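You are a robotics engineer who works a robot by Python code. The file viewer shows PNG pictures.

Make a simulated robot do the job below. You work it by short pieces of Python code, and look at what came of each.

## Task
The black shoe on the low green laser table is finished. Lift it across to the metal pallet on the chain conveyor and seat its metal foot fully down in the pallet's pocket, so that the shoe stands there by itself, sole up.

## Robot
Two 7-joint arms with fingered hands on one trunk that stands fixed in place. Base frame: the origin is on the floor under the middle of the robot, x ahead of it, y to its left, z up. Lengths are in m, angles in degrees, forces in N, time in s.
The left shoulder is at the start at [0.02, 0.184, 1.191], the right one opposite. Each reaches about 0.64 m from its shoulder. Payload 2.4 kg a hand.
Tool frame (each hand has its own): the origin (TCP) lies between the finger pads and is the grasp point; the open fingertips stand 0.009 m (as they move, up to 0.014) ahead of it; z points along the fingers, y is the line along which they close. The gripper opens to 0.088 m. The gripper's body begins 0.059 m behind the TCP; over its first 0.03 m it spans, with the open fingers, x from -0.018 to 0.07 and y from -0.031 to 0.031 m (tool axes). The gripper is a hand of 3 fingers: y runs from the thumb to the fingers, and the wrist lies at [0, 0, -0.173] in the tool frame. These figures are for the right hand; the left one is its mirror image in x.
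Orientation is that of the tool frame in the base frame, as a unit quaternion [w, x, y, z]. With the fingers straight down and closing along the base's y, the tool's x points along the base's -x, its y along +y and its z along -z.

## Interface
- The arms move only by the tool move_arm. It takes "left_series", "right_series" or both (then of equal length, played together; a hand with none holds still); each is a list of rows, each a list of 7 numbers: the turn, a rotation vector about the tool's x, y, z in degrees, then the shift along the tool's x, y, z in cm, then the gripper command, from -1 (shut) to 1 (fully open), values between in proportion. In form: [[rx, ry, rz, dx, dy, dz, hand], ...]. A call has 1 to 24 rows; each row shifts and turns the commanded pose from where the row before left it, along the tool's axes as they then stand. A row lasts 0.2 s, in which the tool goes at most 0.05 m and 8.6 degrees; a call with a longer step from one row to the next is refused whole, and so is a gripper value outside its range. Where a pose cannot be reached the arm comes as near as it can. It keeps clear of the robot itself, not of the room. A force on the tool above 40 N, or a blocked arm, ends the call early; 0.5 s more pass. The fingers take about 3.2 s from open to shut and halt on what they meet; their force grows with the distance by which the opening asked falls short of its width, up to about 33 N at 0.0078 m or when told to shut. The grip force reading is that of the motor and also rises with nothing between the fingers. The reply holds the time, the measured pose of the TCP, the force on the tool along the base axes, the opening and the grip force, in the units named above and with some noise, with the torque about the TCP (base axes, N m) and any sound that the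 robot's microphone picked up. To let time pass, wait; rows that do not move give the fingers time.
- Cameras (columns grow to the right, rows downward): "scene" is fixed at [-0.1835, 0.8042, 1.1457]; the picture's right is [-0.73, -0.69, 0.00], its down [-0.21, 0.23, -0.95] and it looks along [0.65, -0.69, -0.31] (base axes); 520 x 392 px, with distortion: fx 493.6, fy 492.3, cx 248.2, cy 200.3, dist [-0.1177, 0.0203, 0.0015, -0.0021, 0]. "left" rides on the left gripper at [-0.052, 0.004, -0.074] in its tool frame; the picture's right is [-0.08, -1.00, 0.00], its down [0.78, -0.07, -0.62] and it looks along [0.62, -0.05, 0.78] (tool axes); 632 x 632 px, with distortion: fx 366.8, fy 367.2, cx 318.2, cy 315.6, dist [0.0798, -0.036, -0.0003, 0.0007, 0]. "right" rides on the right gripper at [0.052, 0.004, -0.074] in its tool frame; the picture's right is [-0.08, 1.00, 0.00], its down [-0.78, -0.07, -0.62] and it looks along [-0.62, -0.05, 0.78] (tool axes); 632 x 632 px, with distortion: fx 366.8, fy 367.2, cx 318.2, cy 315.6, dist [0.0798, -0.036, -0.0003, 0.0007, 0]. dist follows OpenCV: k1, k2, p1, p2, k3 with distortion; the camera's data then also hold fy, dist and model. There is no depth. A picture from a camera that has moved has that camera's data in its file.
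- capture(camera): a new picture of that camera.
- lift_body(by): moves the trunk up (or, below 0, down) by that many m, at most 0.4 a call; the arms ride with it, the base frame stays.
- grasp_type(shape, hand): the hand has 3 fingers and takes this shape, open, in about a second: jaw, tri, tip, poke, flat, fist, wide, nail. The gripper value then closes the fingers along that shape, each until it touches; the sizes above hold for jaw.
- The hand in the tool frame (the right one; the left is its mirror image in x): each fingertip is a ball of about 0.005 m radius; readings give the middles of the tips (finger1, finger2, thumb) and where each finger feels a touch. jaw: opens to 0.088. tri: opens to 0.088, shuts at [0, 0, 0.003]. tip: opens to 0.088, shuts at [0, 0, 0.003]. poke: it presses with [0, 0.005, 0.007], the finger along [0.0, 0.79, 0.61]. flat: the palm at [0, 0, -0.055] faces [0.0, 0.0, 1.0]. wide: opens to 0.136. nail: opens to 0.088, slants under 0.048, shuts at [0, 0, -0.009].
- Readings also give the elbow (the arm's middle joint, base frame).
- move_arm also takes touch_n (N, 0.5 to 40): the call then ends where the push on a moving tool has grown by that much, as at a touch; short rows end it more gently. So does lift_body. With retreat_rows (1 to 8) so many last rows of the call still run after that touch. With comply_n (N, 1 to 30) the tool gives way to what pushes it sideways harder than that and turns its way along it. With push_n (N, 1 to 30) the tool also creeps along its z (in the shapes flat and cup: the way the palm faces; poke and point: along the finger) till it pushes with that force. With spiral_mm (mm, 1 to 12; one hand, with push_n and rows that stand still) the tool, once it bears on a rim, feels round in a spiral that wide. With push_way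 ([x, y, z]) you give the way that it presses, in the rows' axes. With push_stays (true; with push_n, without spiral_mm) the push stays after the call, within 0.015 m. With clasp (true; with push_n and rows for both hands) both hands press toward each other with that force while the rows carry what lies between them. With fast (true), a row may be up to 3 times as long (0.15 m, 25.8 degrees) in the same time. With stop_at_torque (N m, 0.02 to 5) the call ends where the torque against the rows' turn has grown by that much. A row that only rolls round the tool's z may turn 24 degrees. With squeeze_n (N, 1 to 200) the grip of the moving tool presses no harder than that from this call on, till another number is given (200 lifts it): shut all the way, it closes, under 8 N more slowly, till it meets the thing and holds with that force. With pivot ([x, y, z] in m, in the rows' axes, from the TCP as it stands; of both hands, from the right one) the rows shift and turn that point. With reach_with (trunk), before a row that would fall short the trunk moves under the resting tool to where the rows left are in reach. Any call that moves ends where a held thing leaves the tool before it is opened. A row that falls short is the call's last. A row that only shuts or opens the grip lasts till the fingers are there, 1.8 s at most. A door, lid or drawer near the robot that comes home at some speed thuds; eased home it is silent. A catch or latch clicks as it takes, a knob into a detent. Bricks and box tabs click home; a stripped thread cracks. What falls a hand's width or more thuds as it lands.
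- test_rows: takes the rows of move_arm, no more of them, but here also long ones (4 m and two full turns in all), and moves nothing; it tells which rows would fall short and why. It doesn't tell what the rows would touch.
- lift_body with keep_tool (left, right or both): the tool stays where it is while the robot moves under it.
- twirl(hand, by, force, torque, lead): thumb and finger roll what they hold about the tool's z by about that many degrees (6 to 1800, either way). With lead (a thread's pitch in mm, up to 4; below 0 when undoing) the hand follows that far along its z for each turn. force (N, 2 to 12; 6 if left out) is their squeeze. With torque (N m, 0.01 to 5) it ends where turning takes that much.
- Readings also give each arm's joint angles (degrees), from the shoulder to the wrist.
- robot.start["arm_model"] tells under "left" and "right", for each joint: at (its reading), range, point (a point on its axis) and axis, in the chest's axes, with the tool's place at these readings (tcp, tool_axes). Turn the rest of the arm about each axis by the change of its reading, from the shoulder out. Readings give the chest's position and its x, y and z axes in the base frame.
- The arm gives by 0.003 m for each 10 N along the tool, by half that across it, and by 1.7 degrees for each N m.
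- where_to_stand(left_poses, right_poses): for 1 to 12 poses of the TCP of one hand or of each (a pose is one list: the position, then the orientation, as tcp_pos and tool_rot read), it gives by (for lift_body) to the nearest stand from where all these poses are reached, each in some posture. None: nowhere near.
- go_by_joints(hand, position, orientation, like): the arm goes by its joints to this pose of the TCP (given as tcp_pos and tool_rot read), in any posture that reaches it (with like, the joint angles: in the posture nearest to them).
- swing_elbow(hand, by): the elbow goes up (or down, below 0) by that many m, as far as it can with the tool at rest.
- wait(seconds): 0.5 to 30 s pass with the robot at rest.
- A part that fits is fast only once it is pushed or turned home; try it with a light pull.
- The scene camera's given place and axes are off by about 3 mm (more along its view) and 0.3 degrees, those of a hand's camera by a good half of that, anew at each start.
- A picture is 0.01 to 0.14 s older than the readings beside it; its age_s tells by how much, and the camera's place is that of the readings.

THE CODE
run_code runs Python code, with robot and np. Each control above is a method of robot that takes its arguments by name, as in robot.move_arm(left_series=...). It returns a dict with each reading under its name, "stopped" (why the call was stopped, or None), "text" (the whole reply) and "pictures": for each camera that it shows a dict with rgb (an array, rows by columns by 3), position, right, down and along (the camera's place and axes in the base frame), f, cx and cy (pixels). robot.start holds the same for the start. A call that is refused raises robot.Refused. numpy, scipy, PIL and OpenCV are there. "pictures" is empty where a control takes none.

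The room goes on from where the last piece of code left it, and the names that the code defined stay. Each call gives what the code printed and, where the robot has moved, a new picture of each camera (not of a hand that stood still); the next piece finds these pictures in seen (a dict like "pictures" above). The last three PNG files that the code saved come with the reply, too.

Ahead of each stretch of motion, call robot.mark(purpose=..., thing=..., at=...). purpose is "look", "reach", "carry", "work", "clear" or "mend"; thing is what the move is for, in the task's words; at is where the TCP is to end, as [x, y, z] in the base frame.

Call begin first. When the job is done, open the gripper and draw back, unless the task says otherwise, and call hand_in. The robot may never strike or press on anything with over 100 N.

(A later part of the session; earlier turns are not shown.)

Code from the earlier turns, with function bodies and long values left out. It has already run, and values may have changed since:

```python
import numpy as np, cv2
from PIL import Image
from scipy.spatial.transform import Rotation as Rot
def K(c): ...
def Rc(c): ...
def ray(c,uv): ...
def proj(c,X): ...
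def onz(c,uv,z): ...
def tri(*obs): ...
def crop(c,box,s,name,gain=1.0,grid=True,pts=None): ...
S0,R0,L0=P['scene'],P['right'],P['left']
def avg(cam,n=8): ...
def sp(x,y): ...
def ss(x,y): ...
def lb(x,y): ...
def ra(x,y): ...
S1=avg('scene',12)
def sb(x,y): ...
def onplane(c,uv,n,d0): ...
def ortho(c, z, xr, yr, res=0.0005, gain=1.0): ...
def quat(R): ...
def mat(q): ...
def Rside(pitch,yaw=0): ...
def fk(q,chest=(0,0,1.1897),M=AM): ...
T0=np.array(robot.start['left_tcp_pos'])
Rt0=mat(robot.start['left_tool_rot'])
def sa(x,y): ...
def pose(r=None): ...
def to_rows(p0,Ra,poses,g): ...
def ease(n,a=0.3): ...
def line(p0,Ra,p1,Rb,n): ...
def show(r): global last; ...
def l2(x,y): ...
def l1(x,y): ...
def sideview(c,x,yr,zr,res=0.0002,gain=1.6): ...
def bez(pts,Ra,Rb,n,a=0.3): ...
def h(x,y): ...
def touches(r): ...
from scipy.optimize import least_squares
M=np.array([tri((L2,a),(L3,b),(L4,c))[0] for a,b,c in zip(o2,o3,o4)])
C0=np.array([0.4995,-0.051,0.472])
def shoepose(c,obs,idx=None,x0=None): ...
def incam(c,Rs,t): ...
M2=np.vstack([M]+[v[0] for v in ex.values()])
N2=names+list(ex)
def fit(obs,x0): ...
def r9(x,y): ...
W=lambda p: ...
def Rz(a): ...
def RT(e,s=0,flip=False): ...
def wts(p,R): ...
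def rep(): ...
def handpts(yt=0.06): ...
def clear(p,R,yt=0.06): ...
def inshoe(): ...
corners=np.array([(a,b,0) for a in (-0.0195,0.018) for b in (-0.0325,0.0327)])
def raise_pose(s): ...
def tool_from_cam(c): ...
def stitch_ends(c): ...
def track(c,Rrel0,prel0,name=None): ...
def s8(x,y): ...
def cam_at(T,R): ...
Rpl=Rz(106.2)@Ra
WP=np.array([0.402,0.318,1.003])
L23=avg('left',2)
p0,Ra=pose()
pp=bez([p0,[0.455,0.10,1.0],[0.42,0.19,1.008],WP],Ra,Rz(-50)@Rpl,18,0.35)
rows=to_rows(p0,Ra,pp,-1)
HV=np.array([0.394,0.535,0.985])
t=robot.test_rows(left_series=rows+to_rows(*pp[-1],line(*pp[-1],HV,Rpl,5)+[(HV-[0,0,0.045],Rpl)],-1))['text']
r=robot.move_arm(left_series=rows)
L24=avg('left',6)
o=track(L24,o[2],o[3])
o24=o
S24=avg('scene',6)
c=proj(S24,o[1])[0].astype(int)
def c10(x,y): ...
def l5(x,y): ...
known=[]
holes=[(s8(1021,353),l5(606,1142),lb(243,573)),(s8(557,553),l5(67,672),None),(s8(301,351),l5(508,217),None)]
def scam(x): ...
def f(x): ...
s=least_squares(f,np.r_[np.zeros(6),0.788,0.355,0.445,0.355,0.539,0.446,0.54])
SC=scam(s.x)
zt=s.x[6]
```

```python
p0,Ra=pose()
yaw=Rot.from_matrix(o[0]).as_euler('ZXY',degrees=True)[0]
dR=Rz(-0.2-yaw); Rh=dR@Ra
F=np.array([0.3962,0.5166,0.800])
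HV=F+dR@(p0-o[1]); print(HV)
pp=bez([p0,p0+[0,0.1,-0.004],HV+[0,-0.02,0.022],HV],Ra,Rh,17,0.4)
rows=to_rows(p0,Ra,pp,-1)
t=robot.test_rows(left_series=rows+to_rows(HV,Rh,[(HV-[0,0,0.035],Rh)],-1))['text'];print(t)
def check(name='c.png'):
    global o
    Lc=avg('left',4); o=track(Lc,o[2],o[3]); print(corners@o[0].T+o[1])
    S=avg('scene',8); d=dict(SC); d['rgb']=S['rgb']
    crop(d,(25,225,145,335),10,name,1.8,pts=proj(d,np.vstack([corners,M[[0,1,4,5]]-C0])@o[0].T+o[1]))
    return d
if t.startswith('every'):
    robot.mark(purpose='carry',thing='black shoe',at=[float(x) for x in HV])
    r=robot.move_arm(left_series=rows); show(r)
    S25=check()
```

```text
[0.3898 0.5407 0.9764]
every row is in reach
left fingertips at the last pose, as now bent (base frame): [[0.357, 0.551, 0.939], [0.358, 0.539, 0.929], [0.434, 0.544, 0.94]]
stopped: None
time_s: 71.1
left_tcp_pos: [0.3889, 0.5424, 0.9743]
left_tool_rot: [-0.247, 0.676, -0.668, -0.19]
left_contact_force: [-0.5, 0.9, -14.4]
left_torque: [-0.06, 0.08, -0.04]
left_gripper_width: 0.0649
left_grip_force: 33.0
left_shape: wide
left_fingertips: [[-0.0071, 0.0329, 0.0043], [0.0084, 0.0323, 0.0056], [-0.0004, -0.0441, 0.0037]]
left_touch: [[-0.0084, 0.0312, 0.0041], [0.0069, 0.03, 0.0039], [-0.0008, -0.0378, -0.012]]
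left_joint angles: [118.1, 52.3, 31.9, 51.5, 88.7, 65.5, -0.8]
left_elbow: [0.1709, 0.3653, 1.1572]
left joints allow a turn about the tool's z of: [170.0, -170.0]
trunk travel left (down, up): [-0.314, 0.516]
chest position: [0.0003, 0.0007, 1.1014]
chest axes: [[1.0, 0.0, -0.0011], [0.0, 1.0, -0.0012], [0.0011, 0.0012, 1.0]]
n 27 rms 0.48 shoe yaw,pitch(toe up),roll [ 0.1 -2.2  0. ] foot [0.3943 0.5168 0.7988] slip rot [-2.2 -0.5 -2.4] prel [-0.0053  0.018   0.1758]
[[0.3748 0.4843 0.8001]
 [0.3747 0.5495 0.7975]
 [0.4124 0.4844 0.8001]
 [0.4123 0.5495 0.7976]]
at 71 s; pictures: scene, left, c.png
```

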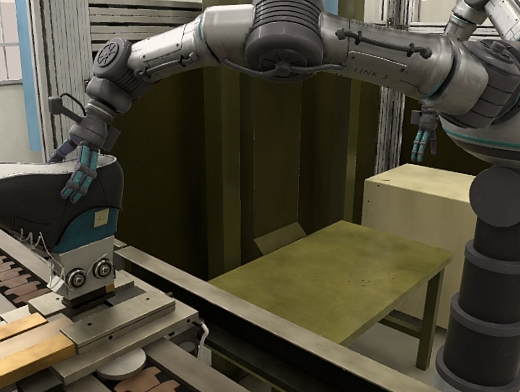

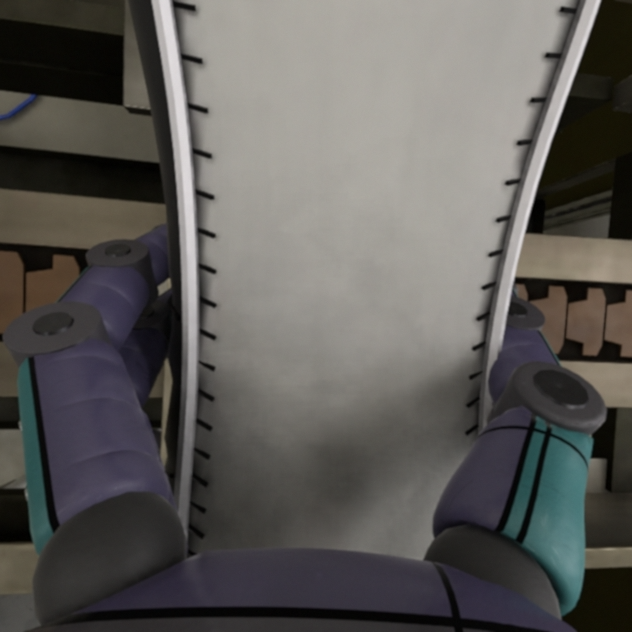

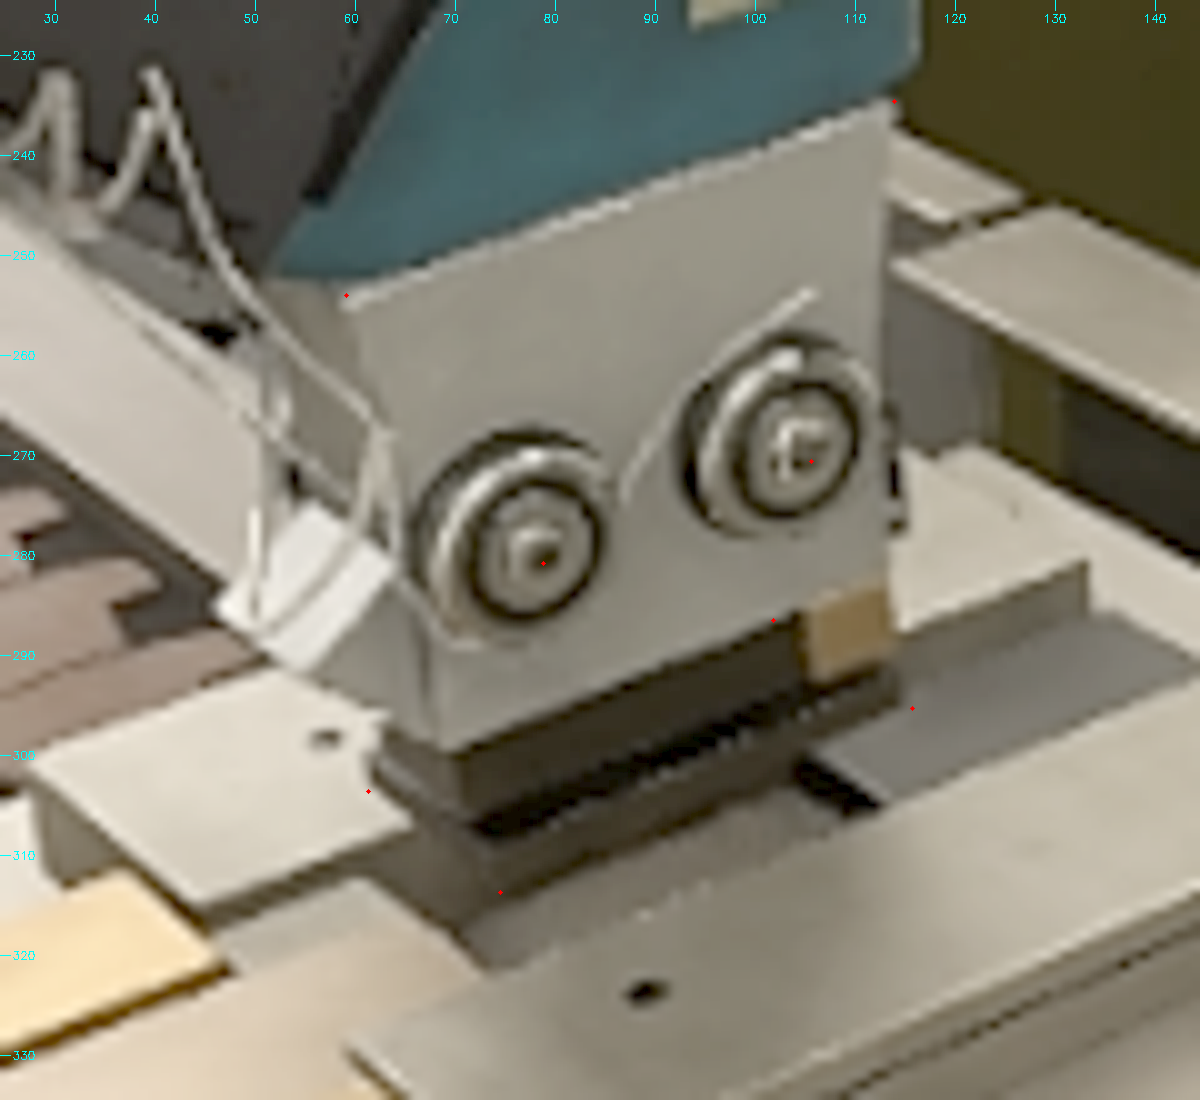

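```python
def shift_rows(ds,g=-1):
    _,R=pose(); return [[0,0,0,*[float(x) for x in 100*R.T@np.array(d)],g] for d in ds]
robot.mark(purpose='carry',thing='black shoe',at=[0.391,0.536,0.945])
r=robot.move_arm(left_series=shift_rows([(0.0014,0,-0.003),(0.0008,0,-0.003)]),touch_n=4); show(r)
Lc=avg('left',4); o=track(Lc,o[2],o[3]); err=F[:2]-o[1][:2]; print('err',err)
if not r['stopped'] and np.abs(err).max()<0.0014:
    r=robot.move_arm(left_series=shift_rows([(err[0]*.6,err[1]*.6,-0.002)]+[(0,0,-0.003)]*8),touch_n=4); show(r)
S26=check()
```

```text
stopped: None
time_s: 71.9
left_tcp_pos: [0.3905, 0.5422, 0.9682]
left_tool_rot: [-0.247, 0.676, -0.668, -0.19]
left_contact_force: [-0.3, -0.1, -14.5]
left_torque: [-0.06, 0.07, 0.0]
left_gripper_width: 0.0649
left_grip_force: 33.2
left_shape: wide
left_fingertips: [[-0.0071, 0.0329, 0.0043], [0.0084, 0.0323, 0.0056], [-0.0004, -0.0441, 0.0037]]
left_touch: [[-0.0086, 0.031, 0.0039], [0.0073, 0.0291, 0.005], [-0.0005, -0.0388, -0.0118]]
left_joint angles: [116.6, 51.9, 32.2, 50.8, 89.0, 64.7, -0.5]
left_elbow: [0.174, 0.3628, 1.1509]
left joints allow a turn about the tool's z of: [170.0, -170.0]
trunk travel left (down, up): [-0.314, 0.516]
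chest position: [0.0003, 0.0007, 1.1013]
chest axes: [[1.0, 0.0, -0.0011], [0.0, 1.0, -0.0012], [0.0011, 0.0012, 1.0]]
n 27 rms 0.49 shoe yaw,pitch(toe up),roll [ 0.  -2.3 -0. ] foot [0.3966 0.5154 0.7921] slip rot [-2.1 -0.5 -2.4] prel [-0.0052  0.0179  0.1757]
err [-0.0004  0.0012]
stopped: stopped in row 4 (left hand): the force on the tool changed by as much as was asked; the commanded pose now lies on the row's line, as far along as the tool got
time_s: 73.1
left_tcp_pos: [0.3903, 0.542, 0.9648]
left_tool_rot: [-0.247, 0.676, -0.668, -0.19]
left_contact_force: [0.2, -1.2, -14.6]
left_torque: [0.02, 0.06, 0.03]
left_gripper_width: 0.0648
left_grip_force: 32.9
left_shape: wide
left_fingertips: [[-0.0071, 0.0329, 0.0043], [0.0084, 0.0323, 0.0056], [0.0, -0.0427, 0.0043]]
left_touch: [[-0.0074, 0.0312, 0.0038], [0.0073, 0.0299, 0.0039], [-0.0006, -0.0381, -0.0121]]
left_joint angles: [116.0, 51.9, 32.3, 50.5, 89.1, 64.2, -0.4]
left_elbow: [0.1706, 0.3631, 1.1506]
left joints allow a turn about the tool's z of: [170.0, -170.0]
trunk travel left (down, up): [-0.314, 0.516]
chest position: [0.0002, 0.0005, 1.1013]
chest axes: [[1.0, -0.0001, -0.001], [0.0001, 1.0, -0.001], [0.001, 0.001, 1.0]]
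stopped in row 4 (left hand): the force on the tool changed by as much as was asked; the commanded pose now lies on the row's line, as far along as the tool got
n 27 rms 0.5 shoe yaw,pitch(toe up),roll [-0.  -2.5  0.1] foot [0.395  0.5167 0.7891] slip rot [-2.4 -0.4 -2.4] prel [-0.0052  0.0179  0.1757]
[[0.3754 0.4843 0.7905]
 [0.3755 0.5494 0.7876]
 [0.413  0.4843 0.7905]
 [0.413  0.5494 0.7876]]
at 73 s; pictures: scene, left, c.png
```

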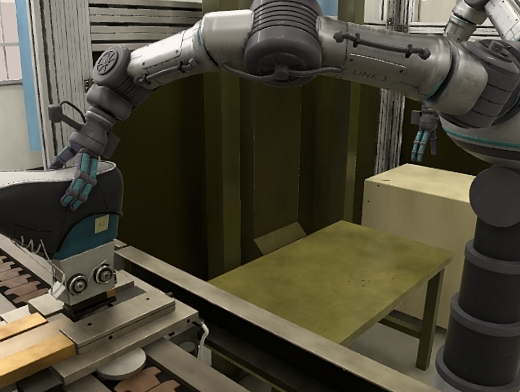

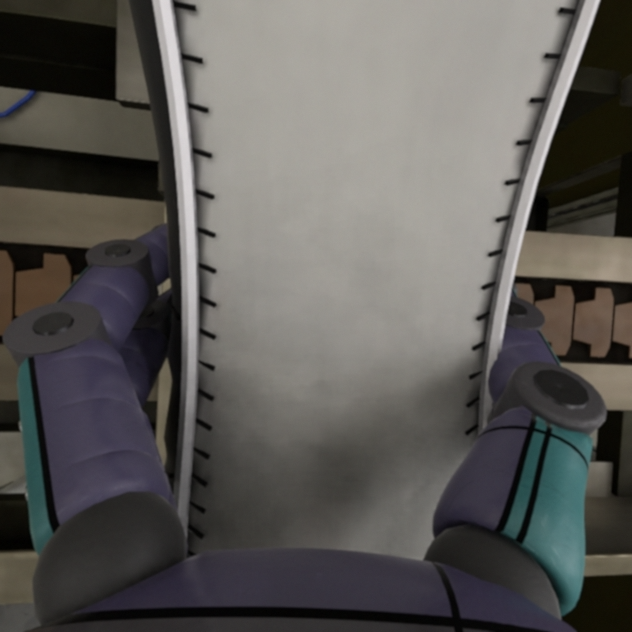

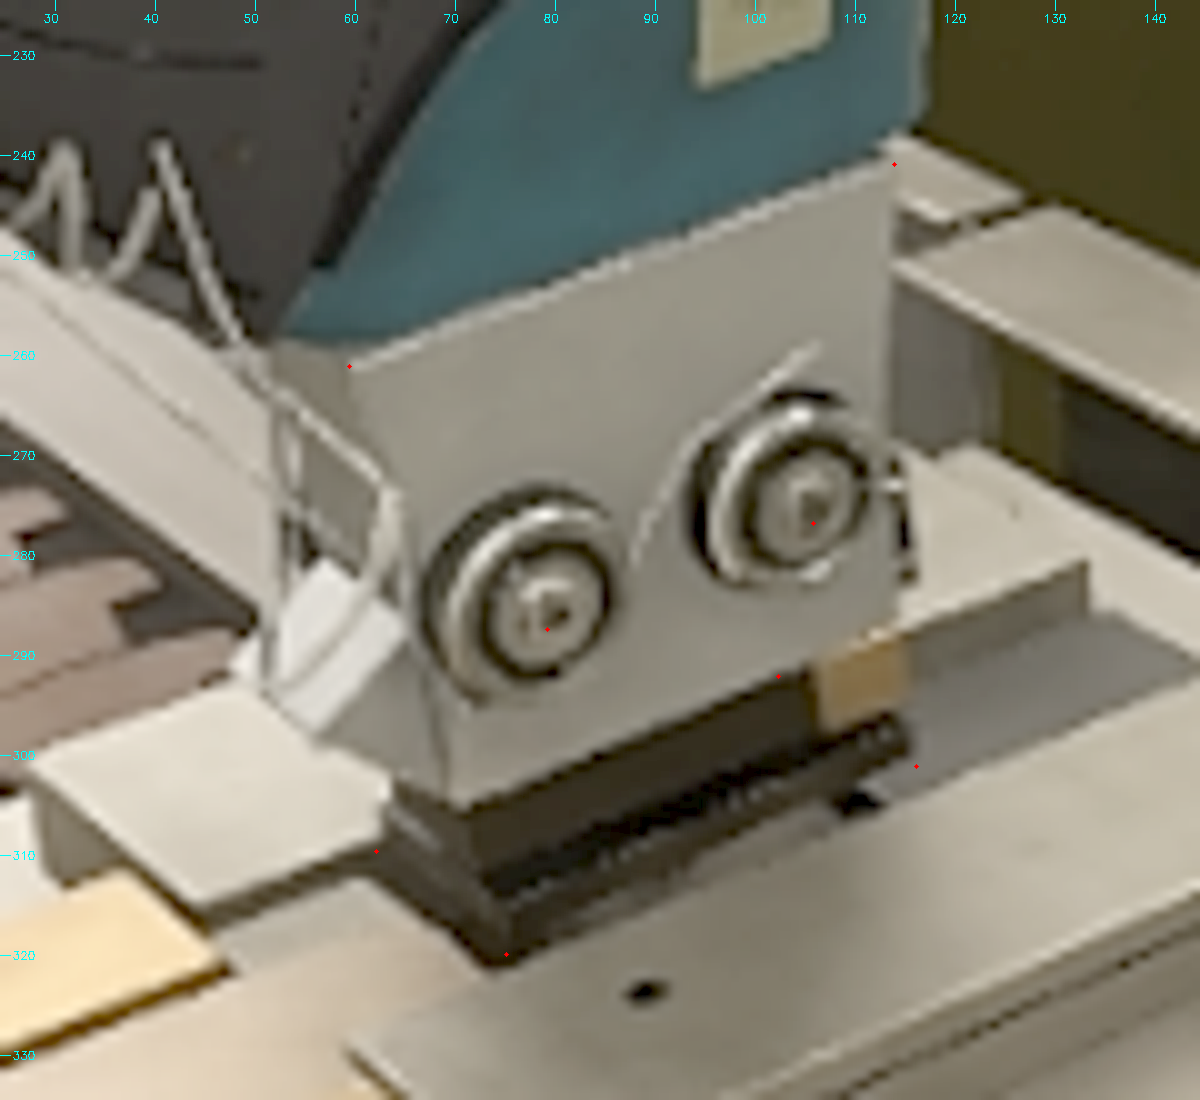

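```python
def avgf(n=24):
    return np.mean([robot.capture(camera='scene')['pictures']['scene']['rgb'].astype(float) for _ in range(n)],0)
def zoom(img,box,s,name,lo=5,hi=130,lines=(),pts=()):
    a=np.clip((img.astype(float)-lo)/(hi-lo),0,1)**0.7*255
    a=cv2.resize(a[box[1]:box[3],box[0]:box[2]].astype(np.float32),None,fx=s,fy=s,interpolation=cv2.INTER_CUBIC).clip(0,255).astype(np.uint8).copy()
    q=lambda p:(int((p[0]+.5-box[0])*s),int((p[1]+.5-box[1])*s))
    for A,B in lines:
        u=proj(SC,[A,B]); cv2.line(a,q(u[0]),q(u[1]),(0,255,255),1)
    for p in pts: cv2.circle(a,q(proj(SC,p)[0]),2,(255,0,0),-1)
    Image.fromarray(a).save(name)
I26=avgf()
box=(52,290,122,330)
LN=[((0.375,0.48,zt),(0.375,0.56,zt)),((0.416,0.48,zt),(0.416,0.56,zt))]
zoom(I26,box,18,'a.png',lines=LN); zoom(S25['rgb'],box,18,'b.png',lines=LN); zoom(S1['rgb'],box,18,'c.png',hi=200,lines=LN)
print([robot.capture(camera='left')['pictures']['left']['position'] for _ in range(3)])
```

```text
[array([0.3773, 0.5408, 1.054 ]), array([0.3773, 0.5408, 1.054 ]), array([0.3773, 0.5408, 1.054 ])]
at 73 s; pictures: a.png, b.png, c.png
```

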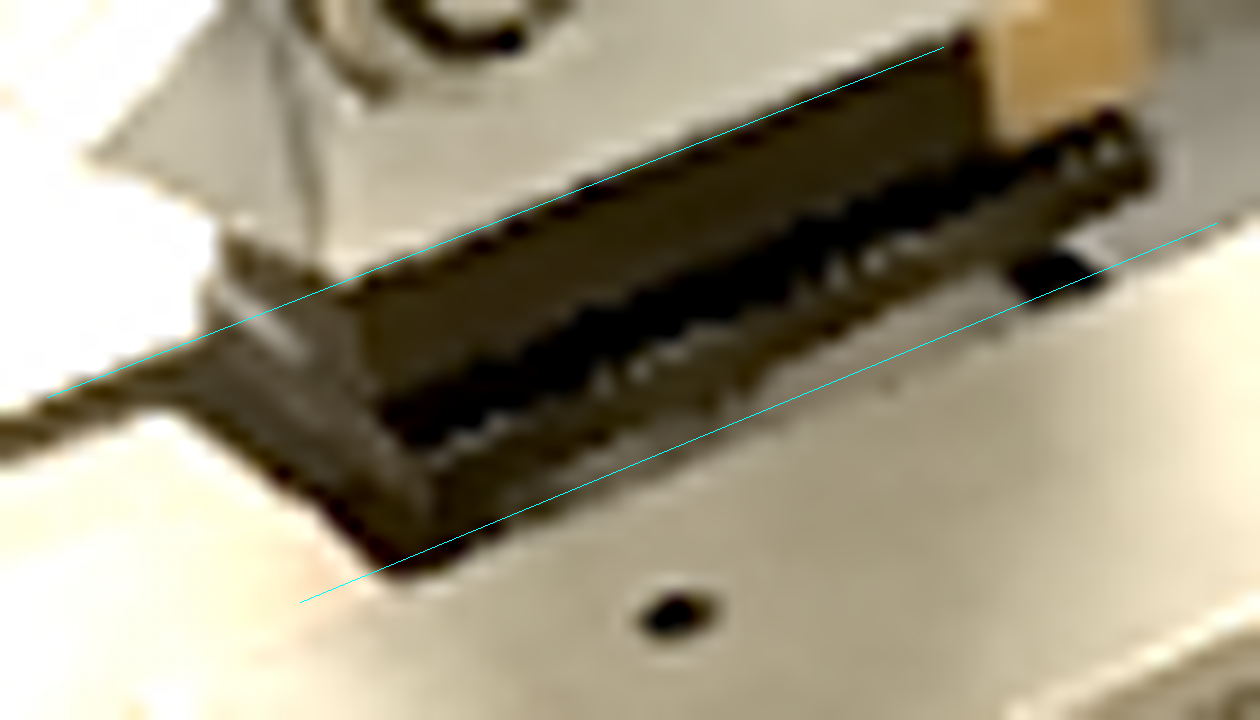

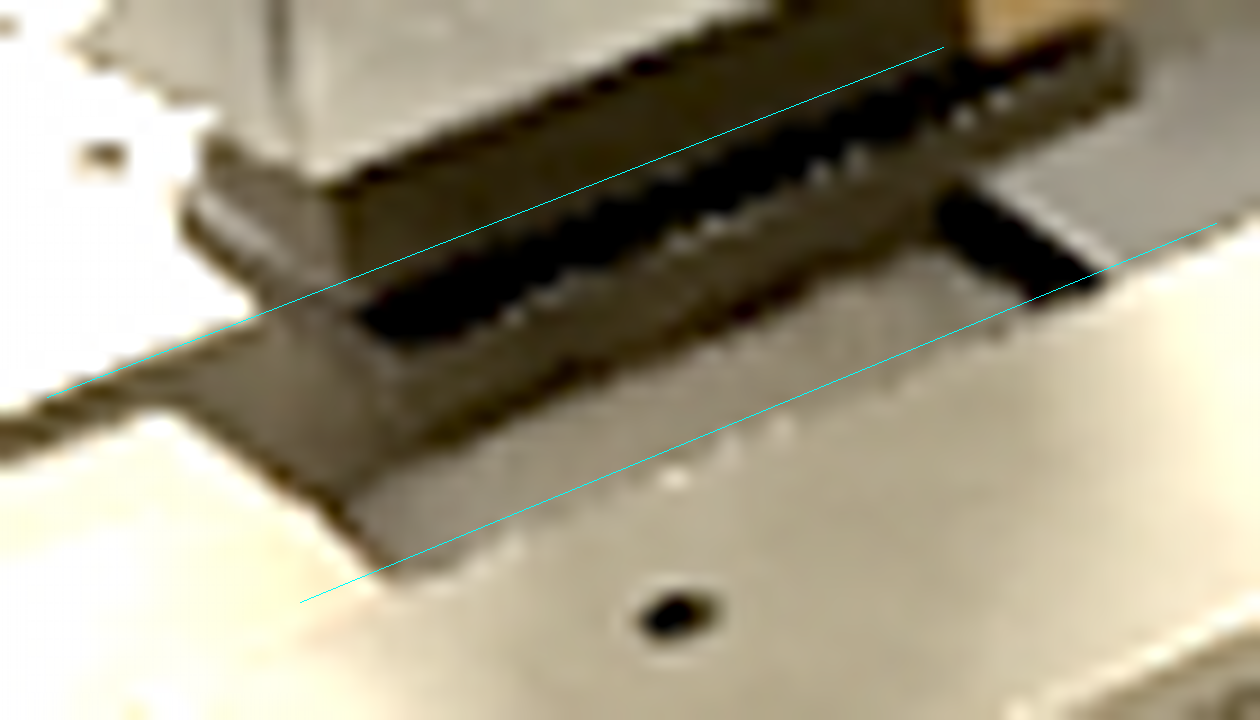

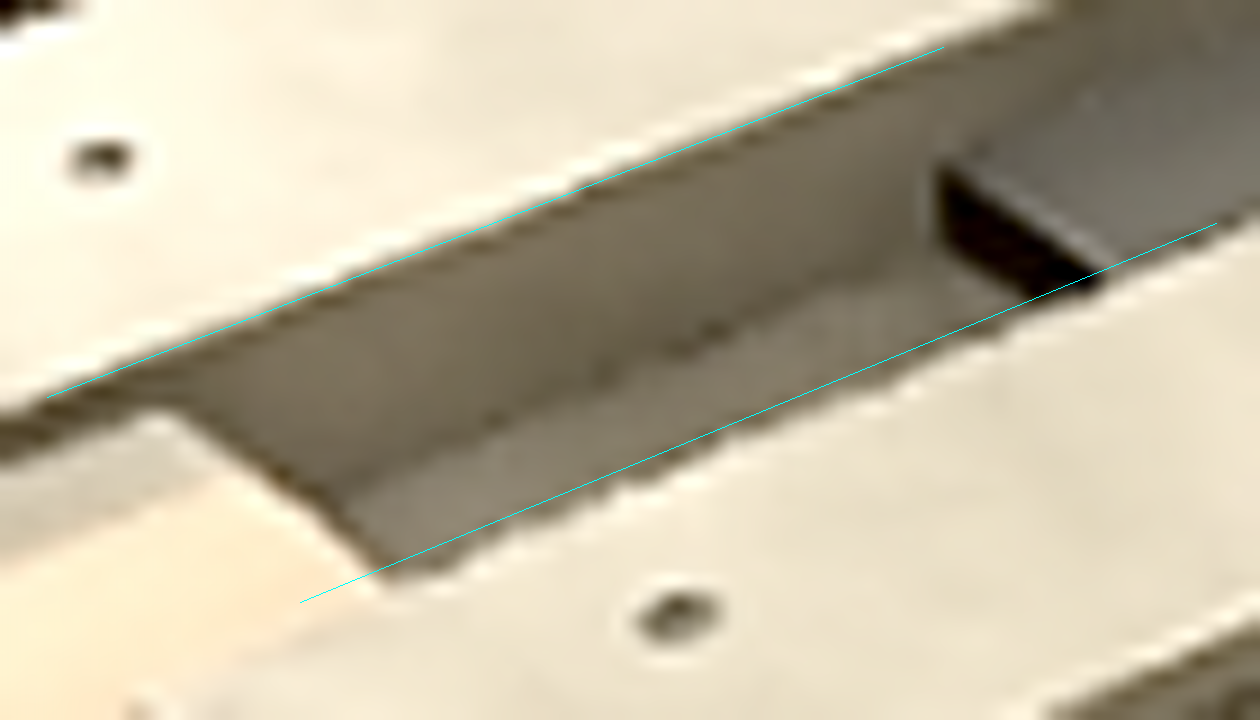

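```python
def z18(x,y): return (52+x/18-.5,290+y/18-.5)
for dz in (0,0.001):
    print(dz,'near toe',onz(SC,z18(433,530),zt+dz),'far toe',onz(SC,z18(203,335),zt+dz),'near heel',onz(SC,z18(1157,188),zt+dz+0.0027))
print('slider corner',onplane(SC,z18(165,405),[1,0,0],0.416),'dark',onplane(SC,z18(935,165),[1,0,0],0.416))
```

```text
0 near toe [0.3773 0.5478 0.7876] far toe [0.4163 0.5467 0.7876] near heel [0.379  0.4827 0.7903]
0.001 near toe [0.3757 0.5485 0.7886] far toe [0.4146 0.5474 0.7886] near heel [0.3774 0.4836 0.7913]
slider corner [0.416  0.5507 0.7831] dark [0.416  0.482  0.7773]
at 73 s; pictures: none, as the robot has not moved
```

```python
robot.mark(purpose='carry',thing='black shoe',at=[0.388,0.543,0.946])
r=robot.move_arm(left_series=shift_rows([(-0.0022,0.0016,0.0),(0,0,-0.0006),(0,0,-0.0015)]+[(0,0,-0.0025)]*8),touch_n=4); show(r)
S27=check(); zoom(S27['rgb'],box,18,'a.png',lines=LN)
```

```text
stopped: stopped in row 11 (left hand): the force on the tool changed by as much as was asked; the commanded pose now lies on the row's line, as far along as the tool got
time_s: 76.1
left_tcp_pos: [0.3887, 0.5437, 0.9455]
left_tool_rot: [-0.247, 0.676, -0.668, -0.19]
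left_contact_force: [0.5, 0.1, -13.6]
left_torque: [-0.04, 0.07, 0.0]
left_gripper_width: 0.0652
left_grip_force: 33.2
left_shape: wide
left_fingertips: [[-0.0071, 0.0329, 0.0043], [0.0084, 0.0323, 0.0056], [0.0, -0.0427, 0.0043]]
left_touch: [[-0.0084, 0.0319, 0.0041], [0.0069, 0.0308, 0.0039], [0.0, -0.0374, -0.012]]
left_joint angles: [113.0, 52.2, 32.2, 50.5, 88.9, 61.7, 1.3]
left_elbow: [0.1744, 0.3661, 1.1415]
left joints allow a turn about the tool's z of: [170.0, -170.0]
trunk travel left (down, up): [-0.314, 0.516]
chest position: [0.0002, 0.0006, 1.1013]
chest axes: [[1.0, 0.0, -0.001], [0.0, 1.0, -0.0011], [0.001, 0.0011, 1.0]]
stopped in row 11 (left hand): the force on the tool changed by as much as was asked; the commanded pose now lies on the row's line, as far along as the tool got
n 27 rms 0.51 shoe yaw,pitch(toe up),roll [-0.1 -2.4  0. ] foot [0.3942 0.5182 0.7714] slip rot [-2.3 -0.4 -2.4] prel [-0.0051  0.0179  0.1757]
[[0.3746 0.4858 0.7728]
 [0.3747 0.551  0.77  ]
 [0.4122 0.4857 0.7728]
 [0.4123 0.5508 0.77  ]]
at 76 s; pictures: scene, left, c.png, a.png
```

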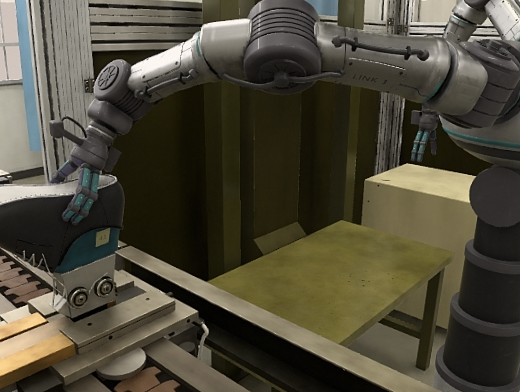

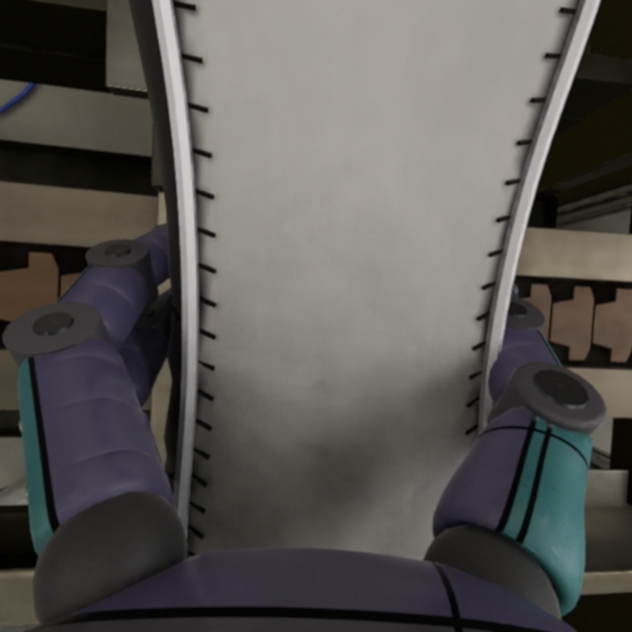

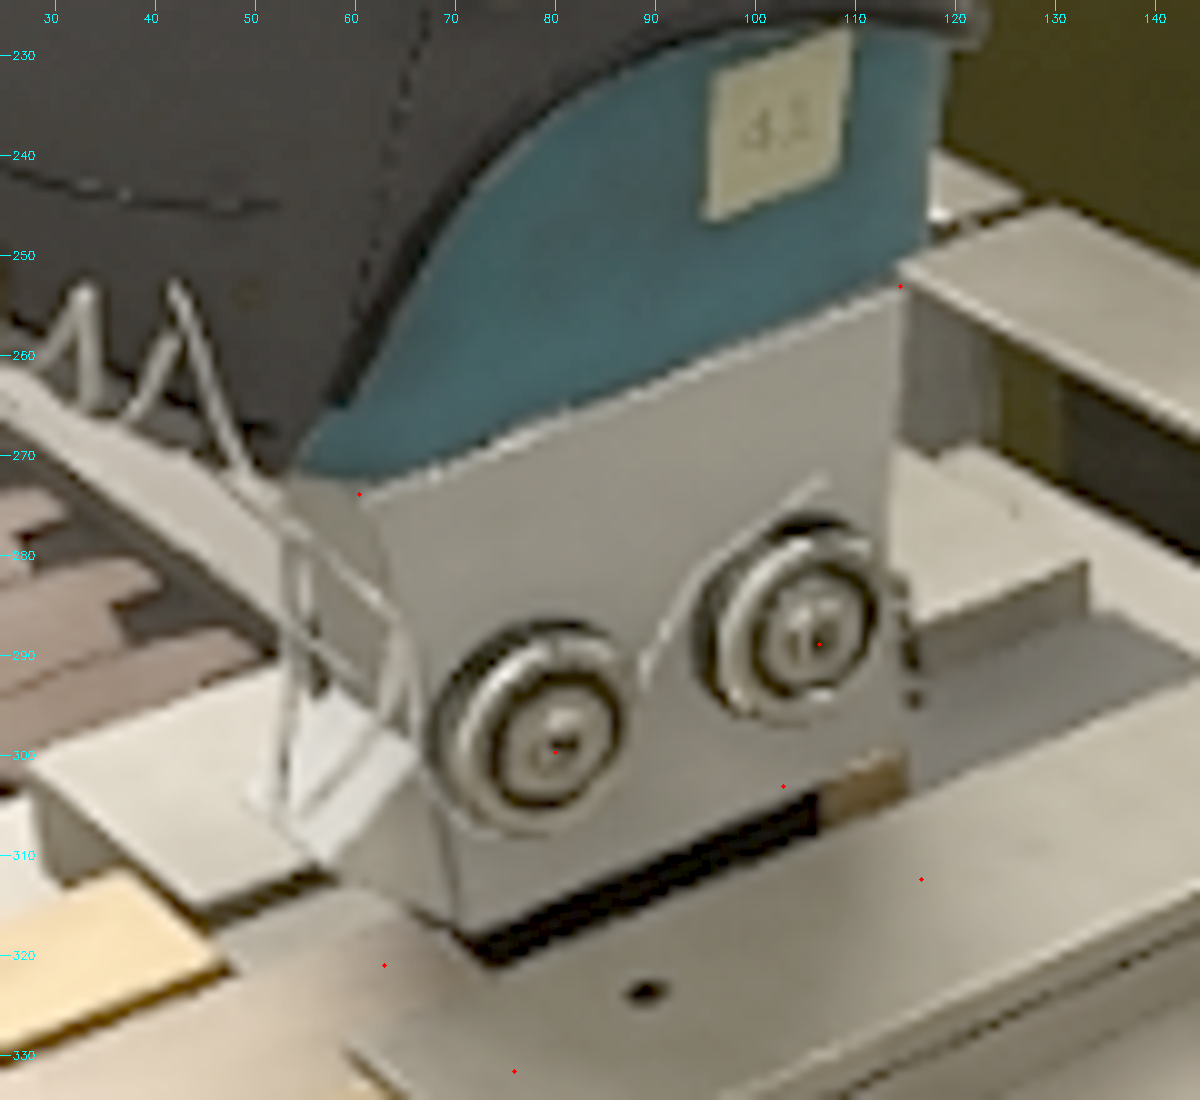

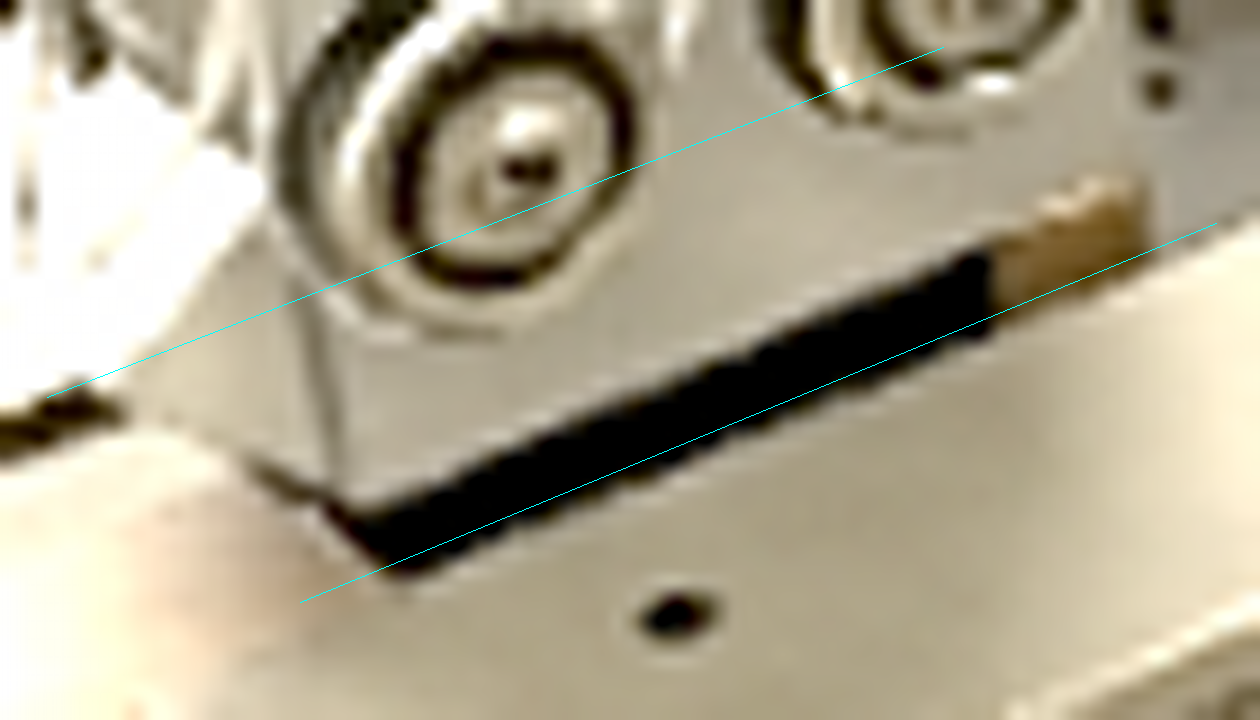

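```python
robot.mark(purpose='carry',thing='black shoe',at=[0.389,0.5365,0.944])
r=robot.move_arm(left_series=shift_rows([(0,-0.0005,-0.002),(0.0003,-0.002,-0.0013),(0,-0.0028,-0.001),(0,-0.002,-0.0008),(0,0,0),(0,0,0),(0,0,0)])); show(r)
S28=check()
```

```text
stopped: None
time_s: 77.6
left_tcp_pos: [0.3896, 0.5357, 0.9444]
left_tool_rot: [-0.249, 0.676, -0.667, -0.191]
left_contact_force: [1.3, 0.8, 1.5]
left_mean force: [0.73, 1.14, -0.15]
left_torque: [0.05, 0.12, 0.0]
left_gripper_width: 0.0649
left_grip_force: 33.6
left_shape: wide
left_fingertips: [[-0.0071, 0.0329, 0.0043], [0.0084, 0.0323, 0.0056], [0.0, -0.0427, 0.0043]]
left_touch: [[-0.0078, 0.0309, 0.0041], [0.0066, 0.0298, 0.0038], [0.0004, -0.0372, -0.0115]]
left_joint angles: [113.9, 52.0, 31.6, 53.3, 87.8, 62.1, 4.0]
left_elbow: [0.174, 0.3632, 1.1434]
left joints allow a turn about the tool's z of: [170.0, -170.0]
trunk travel left (down, up): [-0.314, 0.516]
chest position: [0.0002, 0.0001, 1.0998]
chest axes: [[1.0, 0.0, -0.0003], [0.0, 1.0, -0.0001], [0.0003, 0.0001, 1.0]]
n 27 rms 0.53 shoe yaw,pitch(toe up),roll [ 0.3 -0.   0.3] foot [0.3942 0.5186 0.769 ] slip rot [-0.1 -0.3 -2. ] prel [-0.005   0.0177  0.1748]
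[[0.3748 0.4861 0.7691]
 [0.3745 0.5512 0.769 ]
 [0.4124 0.4862 0.7689]
 [0.412  0.5514 0.7688]]
at 78 s; pictures: scene, left, c.png
```

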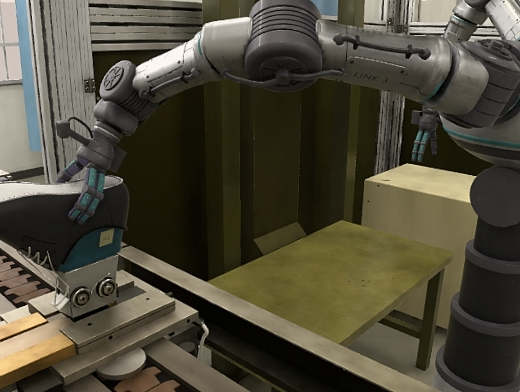

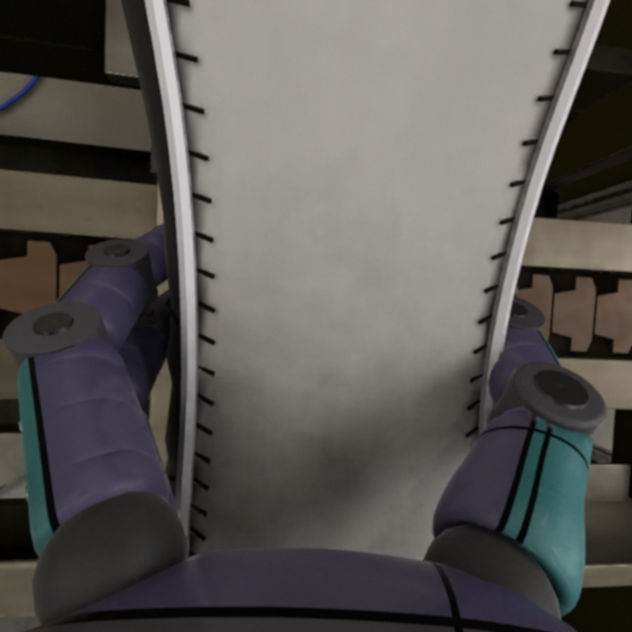

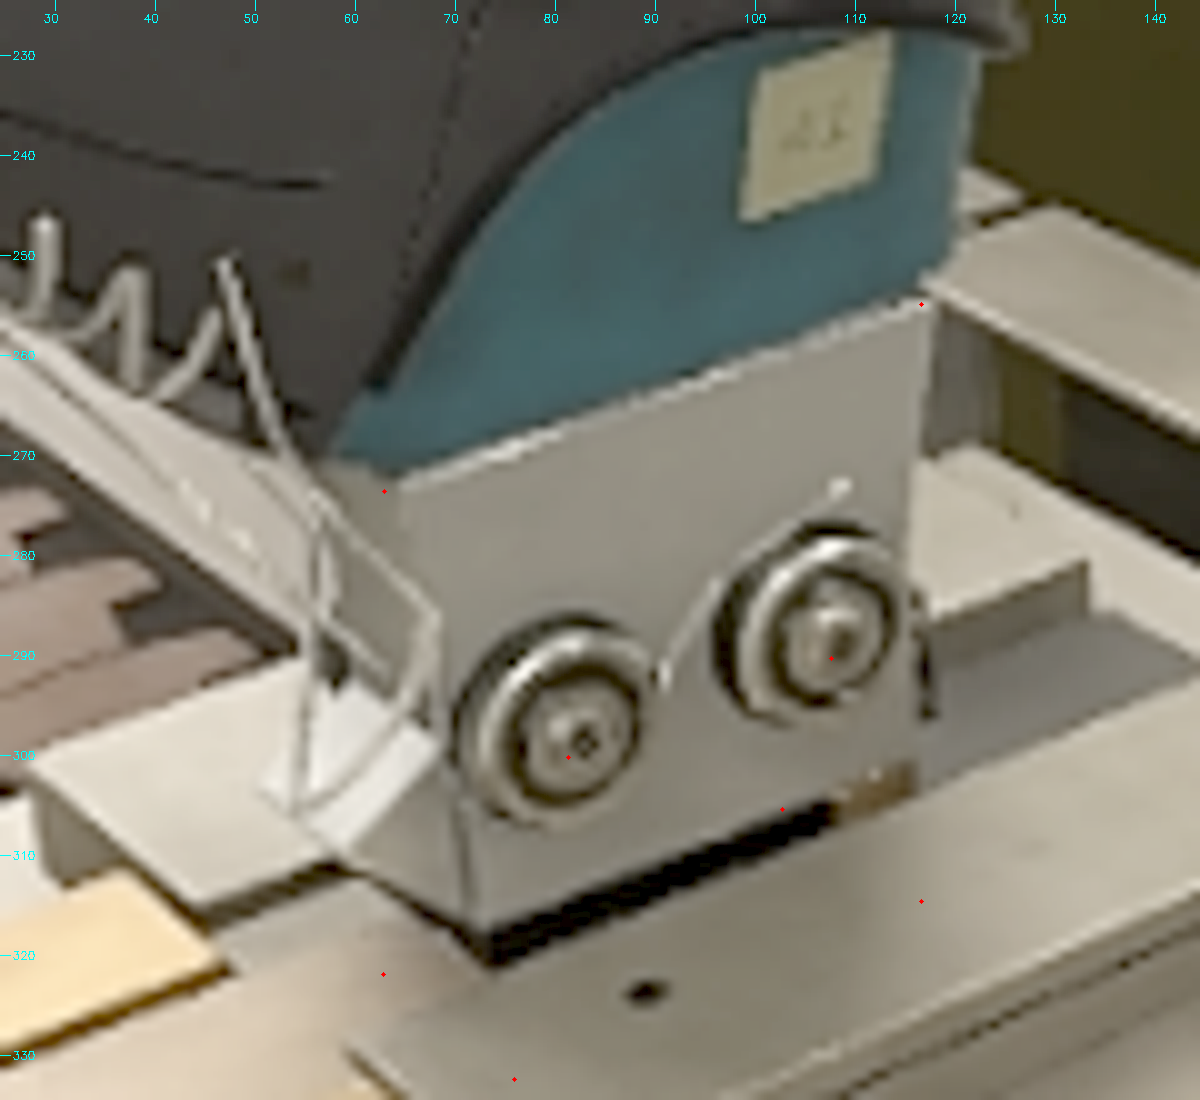

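```python
p0,Ra=pose()
END=p0-0.075*Ra[:,2]+np.array([-0.01,-0.05,0.05])
robot.mark(purpose='clear',thing='black shoe',at=[float(x) for x in END])
r=robot.move_arm(left_series=[[0,0,0,0,0,0,0.38]]); show(r)
Lc=avg('left',4); o=track(Lc,o[2],o[3]); print(corners@o[0].T+o[1])
p0,Ra=pose()
rows=to_rows(p0,Ra,bez([p0,p0-0.07*Ra[:,2],END],Ra,Ra,9,0.4),0.38)
t=robot.test_rows(left_series=rows)['text'];print(t)
if t.startswith('every') and not any(r.get('left_touch') or []) and r['left_gripper_width']>0.082:
    r=robot.move_arm(left_series=rows); show(r)
S29=avg('scene',10); a=S29['rgb'].copy();a[...,0]=S28['rgb'][...,0]
crop(a,(25,225,145,335),10,'a.png',1.6)
a=S29['rgb'].copy();a[...,0]=S1['rgb'][...,0]; crop(a,(0,0,520,392),3,'b.png',1.3)
crop(S29,(0,60,260,392),4,'c.png',1.3)
```

```text
stopped: None
time_s: 80.6
left_tcp_pos: [0.3888, 0.534, 0.9446]
left_tool_rot: [-0.249, 0.676, -0.667, -0.191]
left_contact_force: [1.8, -0.6, 2.1]
left_mean force: [0.83, -0.24, -1.46]
left_torque: [-0.01, -0.06, -0.04]
left_gripper_width: 0.0927
left_grip_force: 0.0
left_shape: wide
left_fingertips: [[-0.0089, 0.0521, 0.001], [0.0081, 0.0522, 0.0023], [-0.0003, -0.0538, -0.0009]]
left_touch: [-, -, [0.0009, -0.0374, -0.0262]]
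left_joint angles: [114.6, 52.3, 31.4, 54.0, 87.5, 62.4, 4.2]
left_elbow: [0.1717, 0.3641, 1.1448]
left joints allow a turn about the tool's z of: [170.0, -170.0]
trunk travel left (down, up): [-0.314, 0.516]
chest position: [0.0002, -0.0003, 1.0998]
chest axes: [[1.0, -0.0002, -0.0003], [0.0002, 1.0, 0.0002], [0.0003, -0.0002, 1.0]]
n 27 rms 0.55 shoe yaw,pitch(toe up),roll [-0.8 -0.1  0.9] foot [0.3933 0.5184 0.7702] slip rot [-0.2  0.4 -3.1] prel [-0.0065  0.0162  0.1765]
[[0.3733 0.4862 0.7706]
 [0.3742 0.5513 0.7704]
 [0.4109 0.4856 0.77  ]
 [0.4118 0.5508 0.7698]]
every row is in reach
left fingertips at the last pose, as now bent (base frame): [[0.323, 0.453, 1.05], [0.324, 0.44, 1.04], [0.429, 0.444, 1.055]]
at 81 s; pictures: scene, left, a.png, b.png, c.png
```

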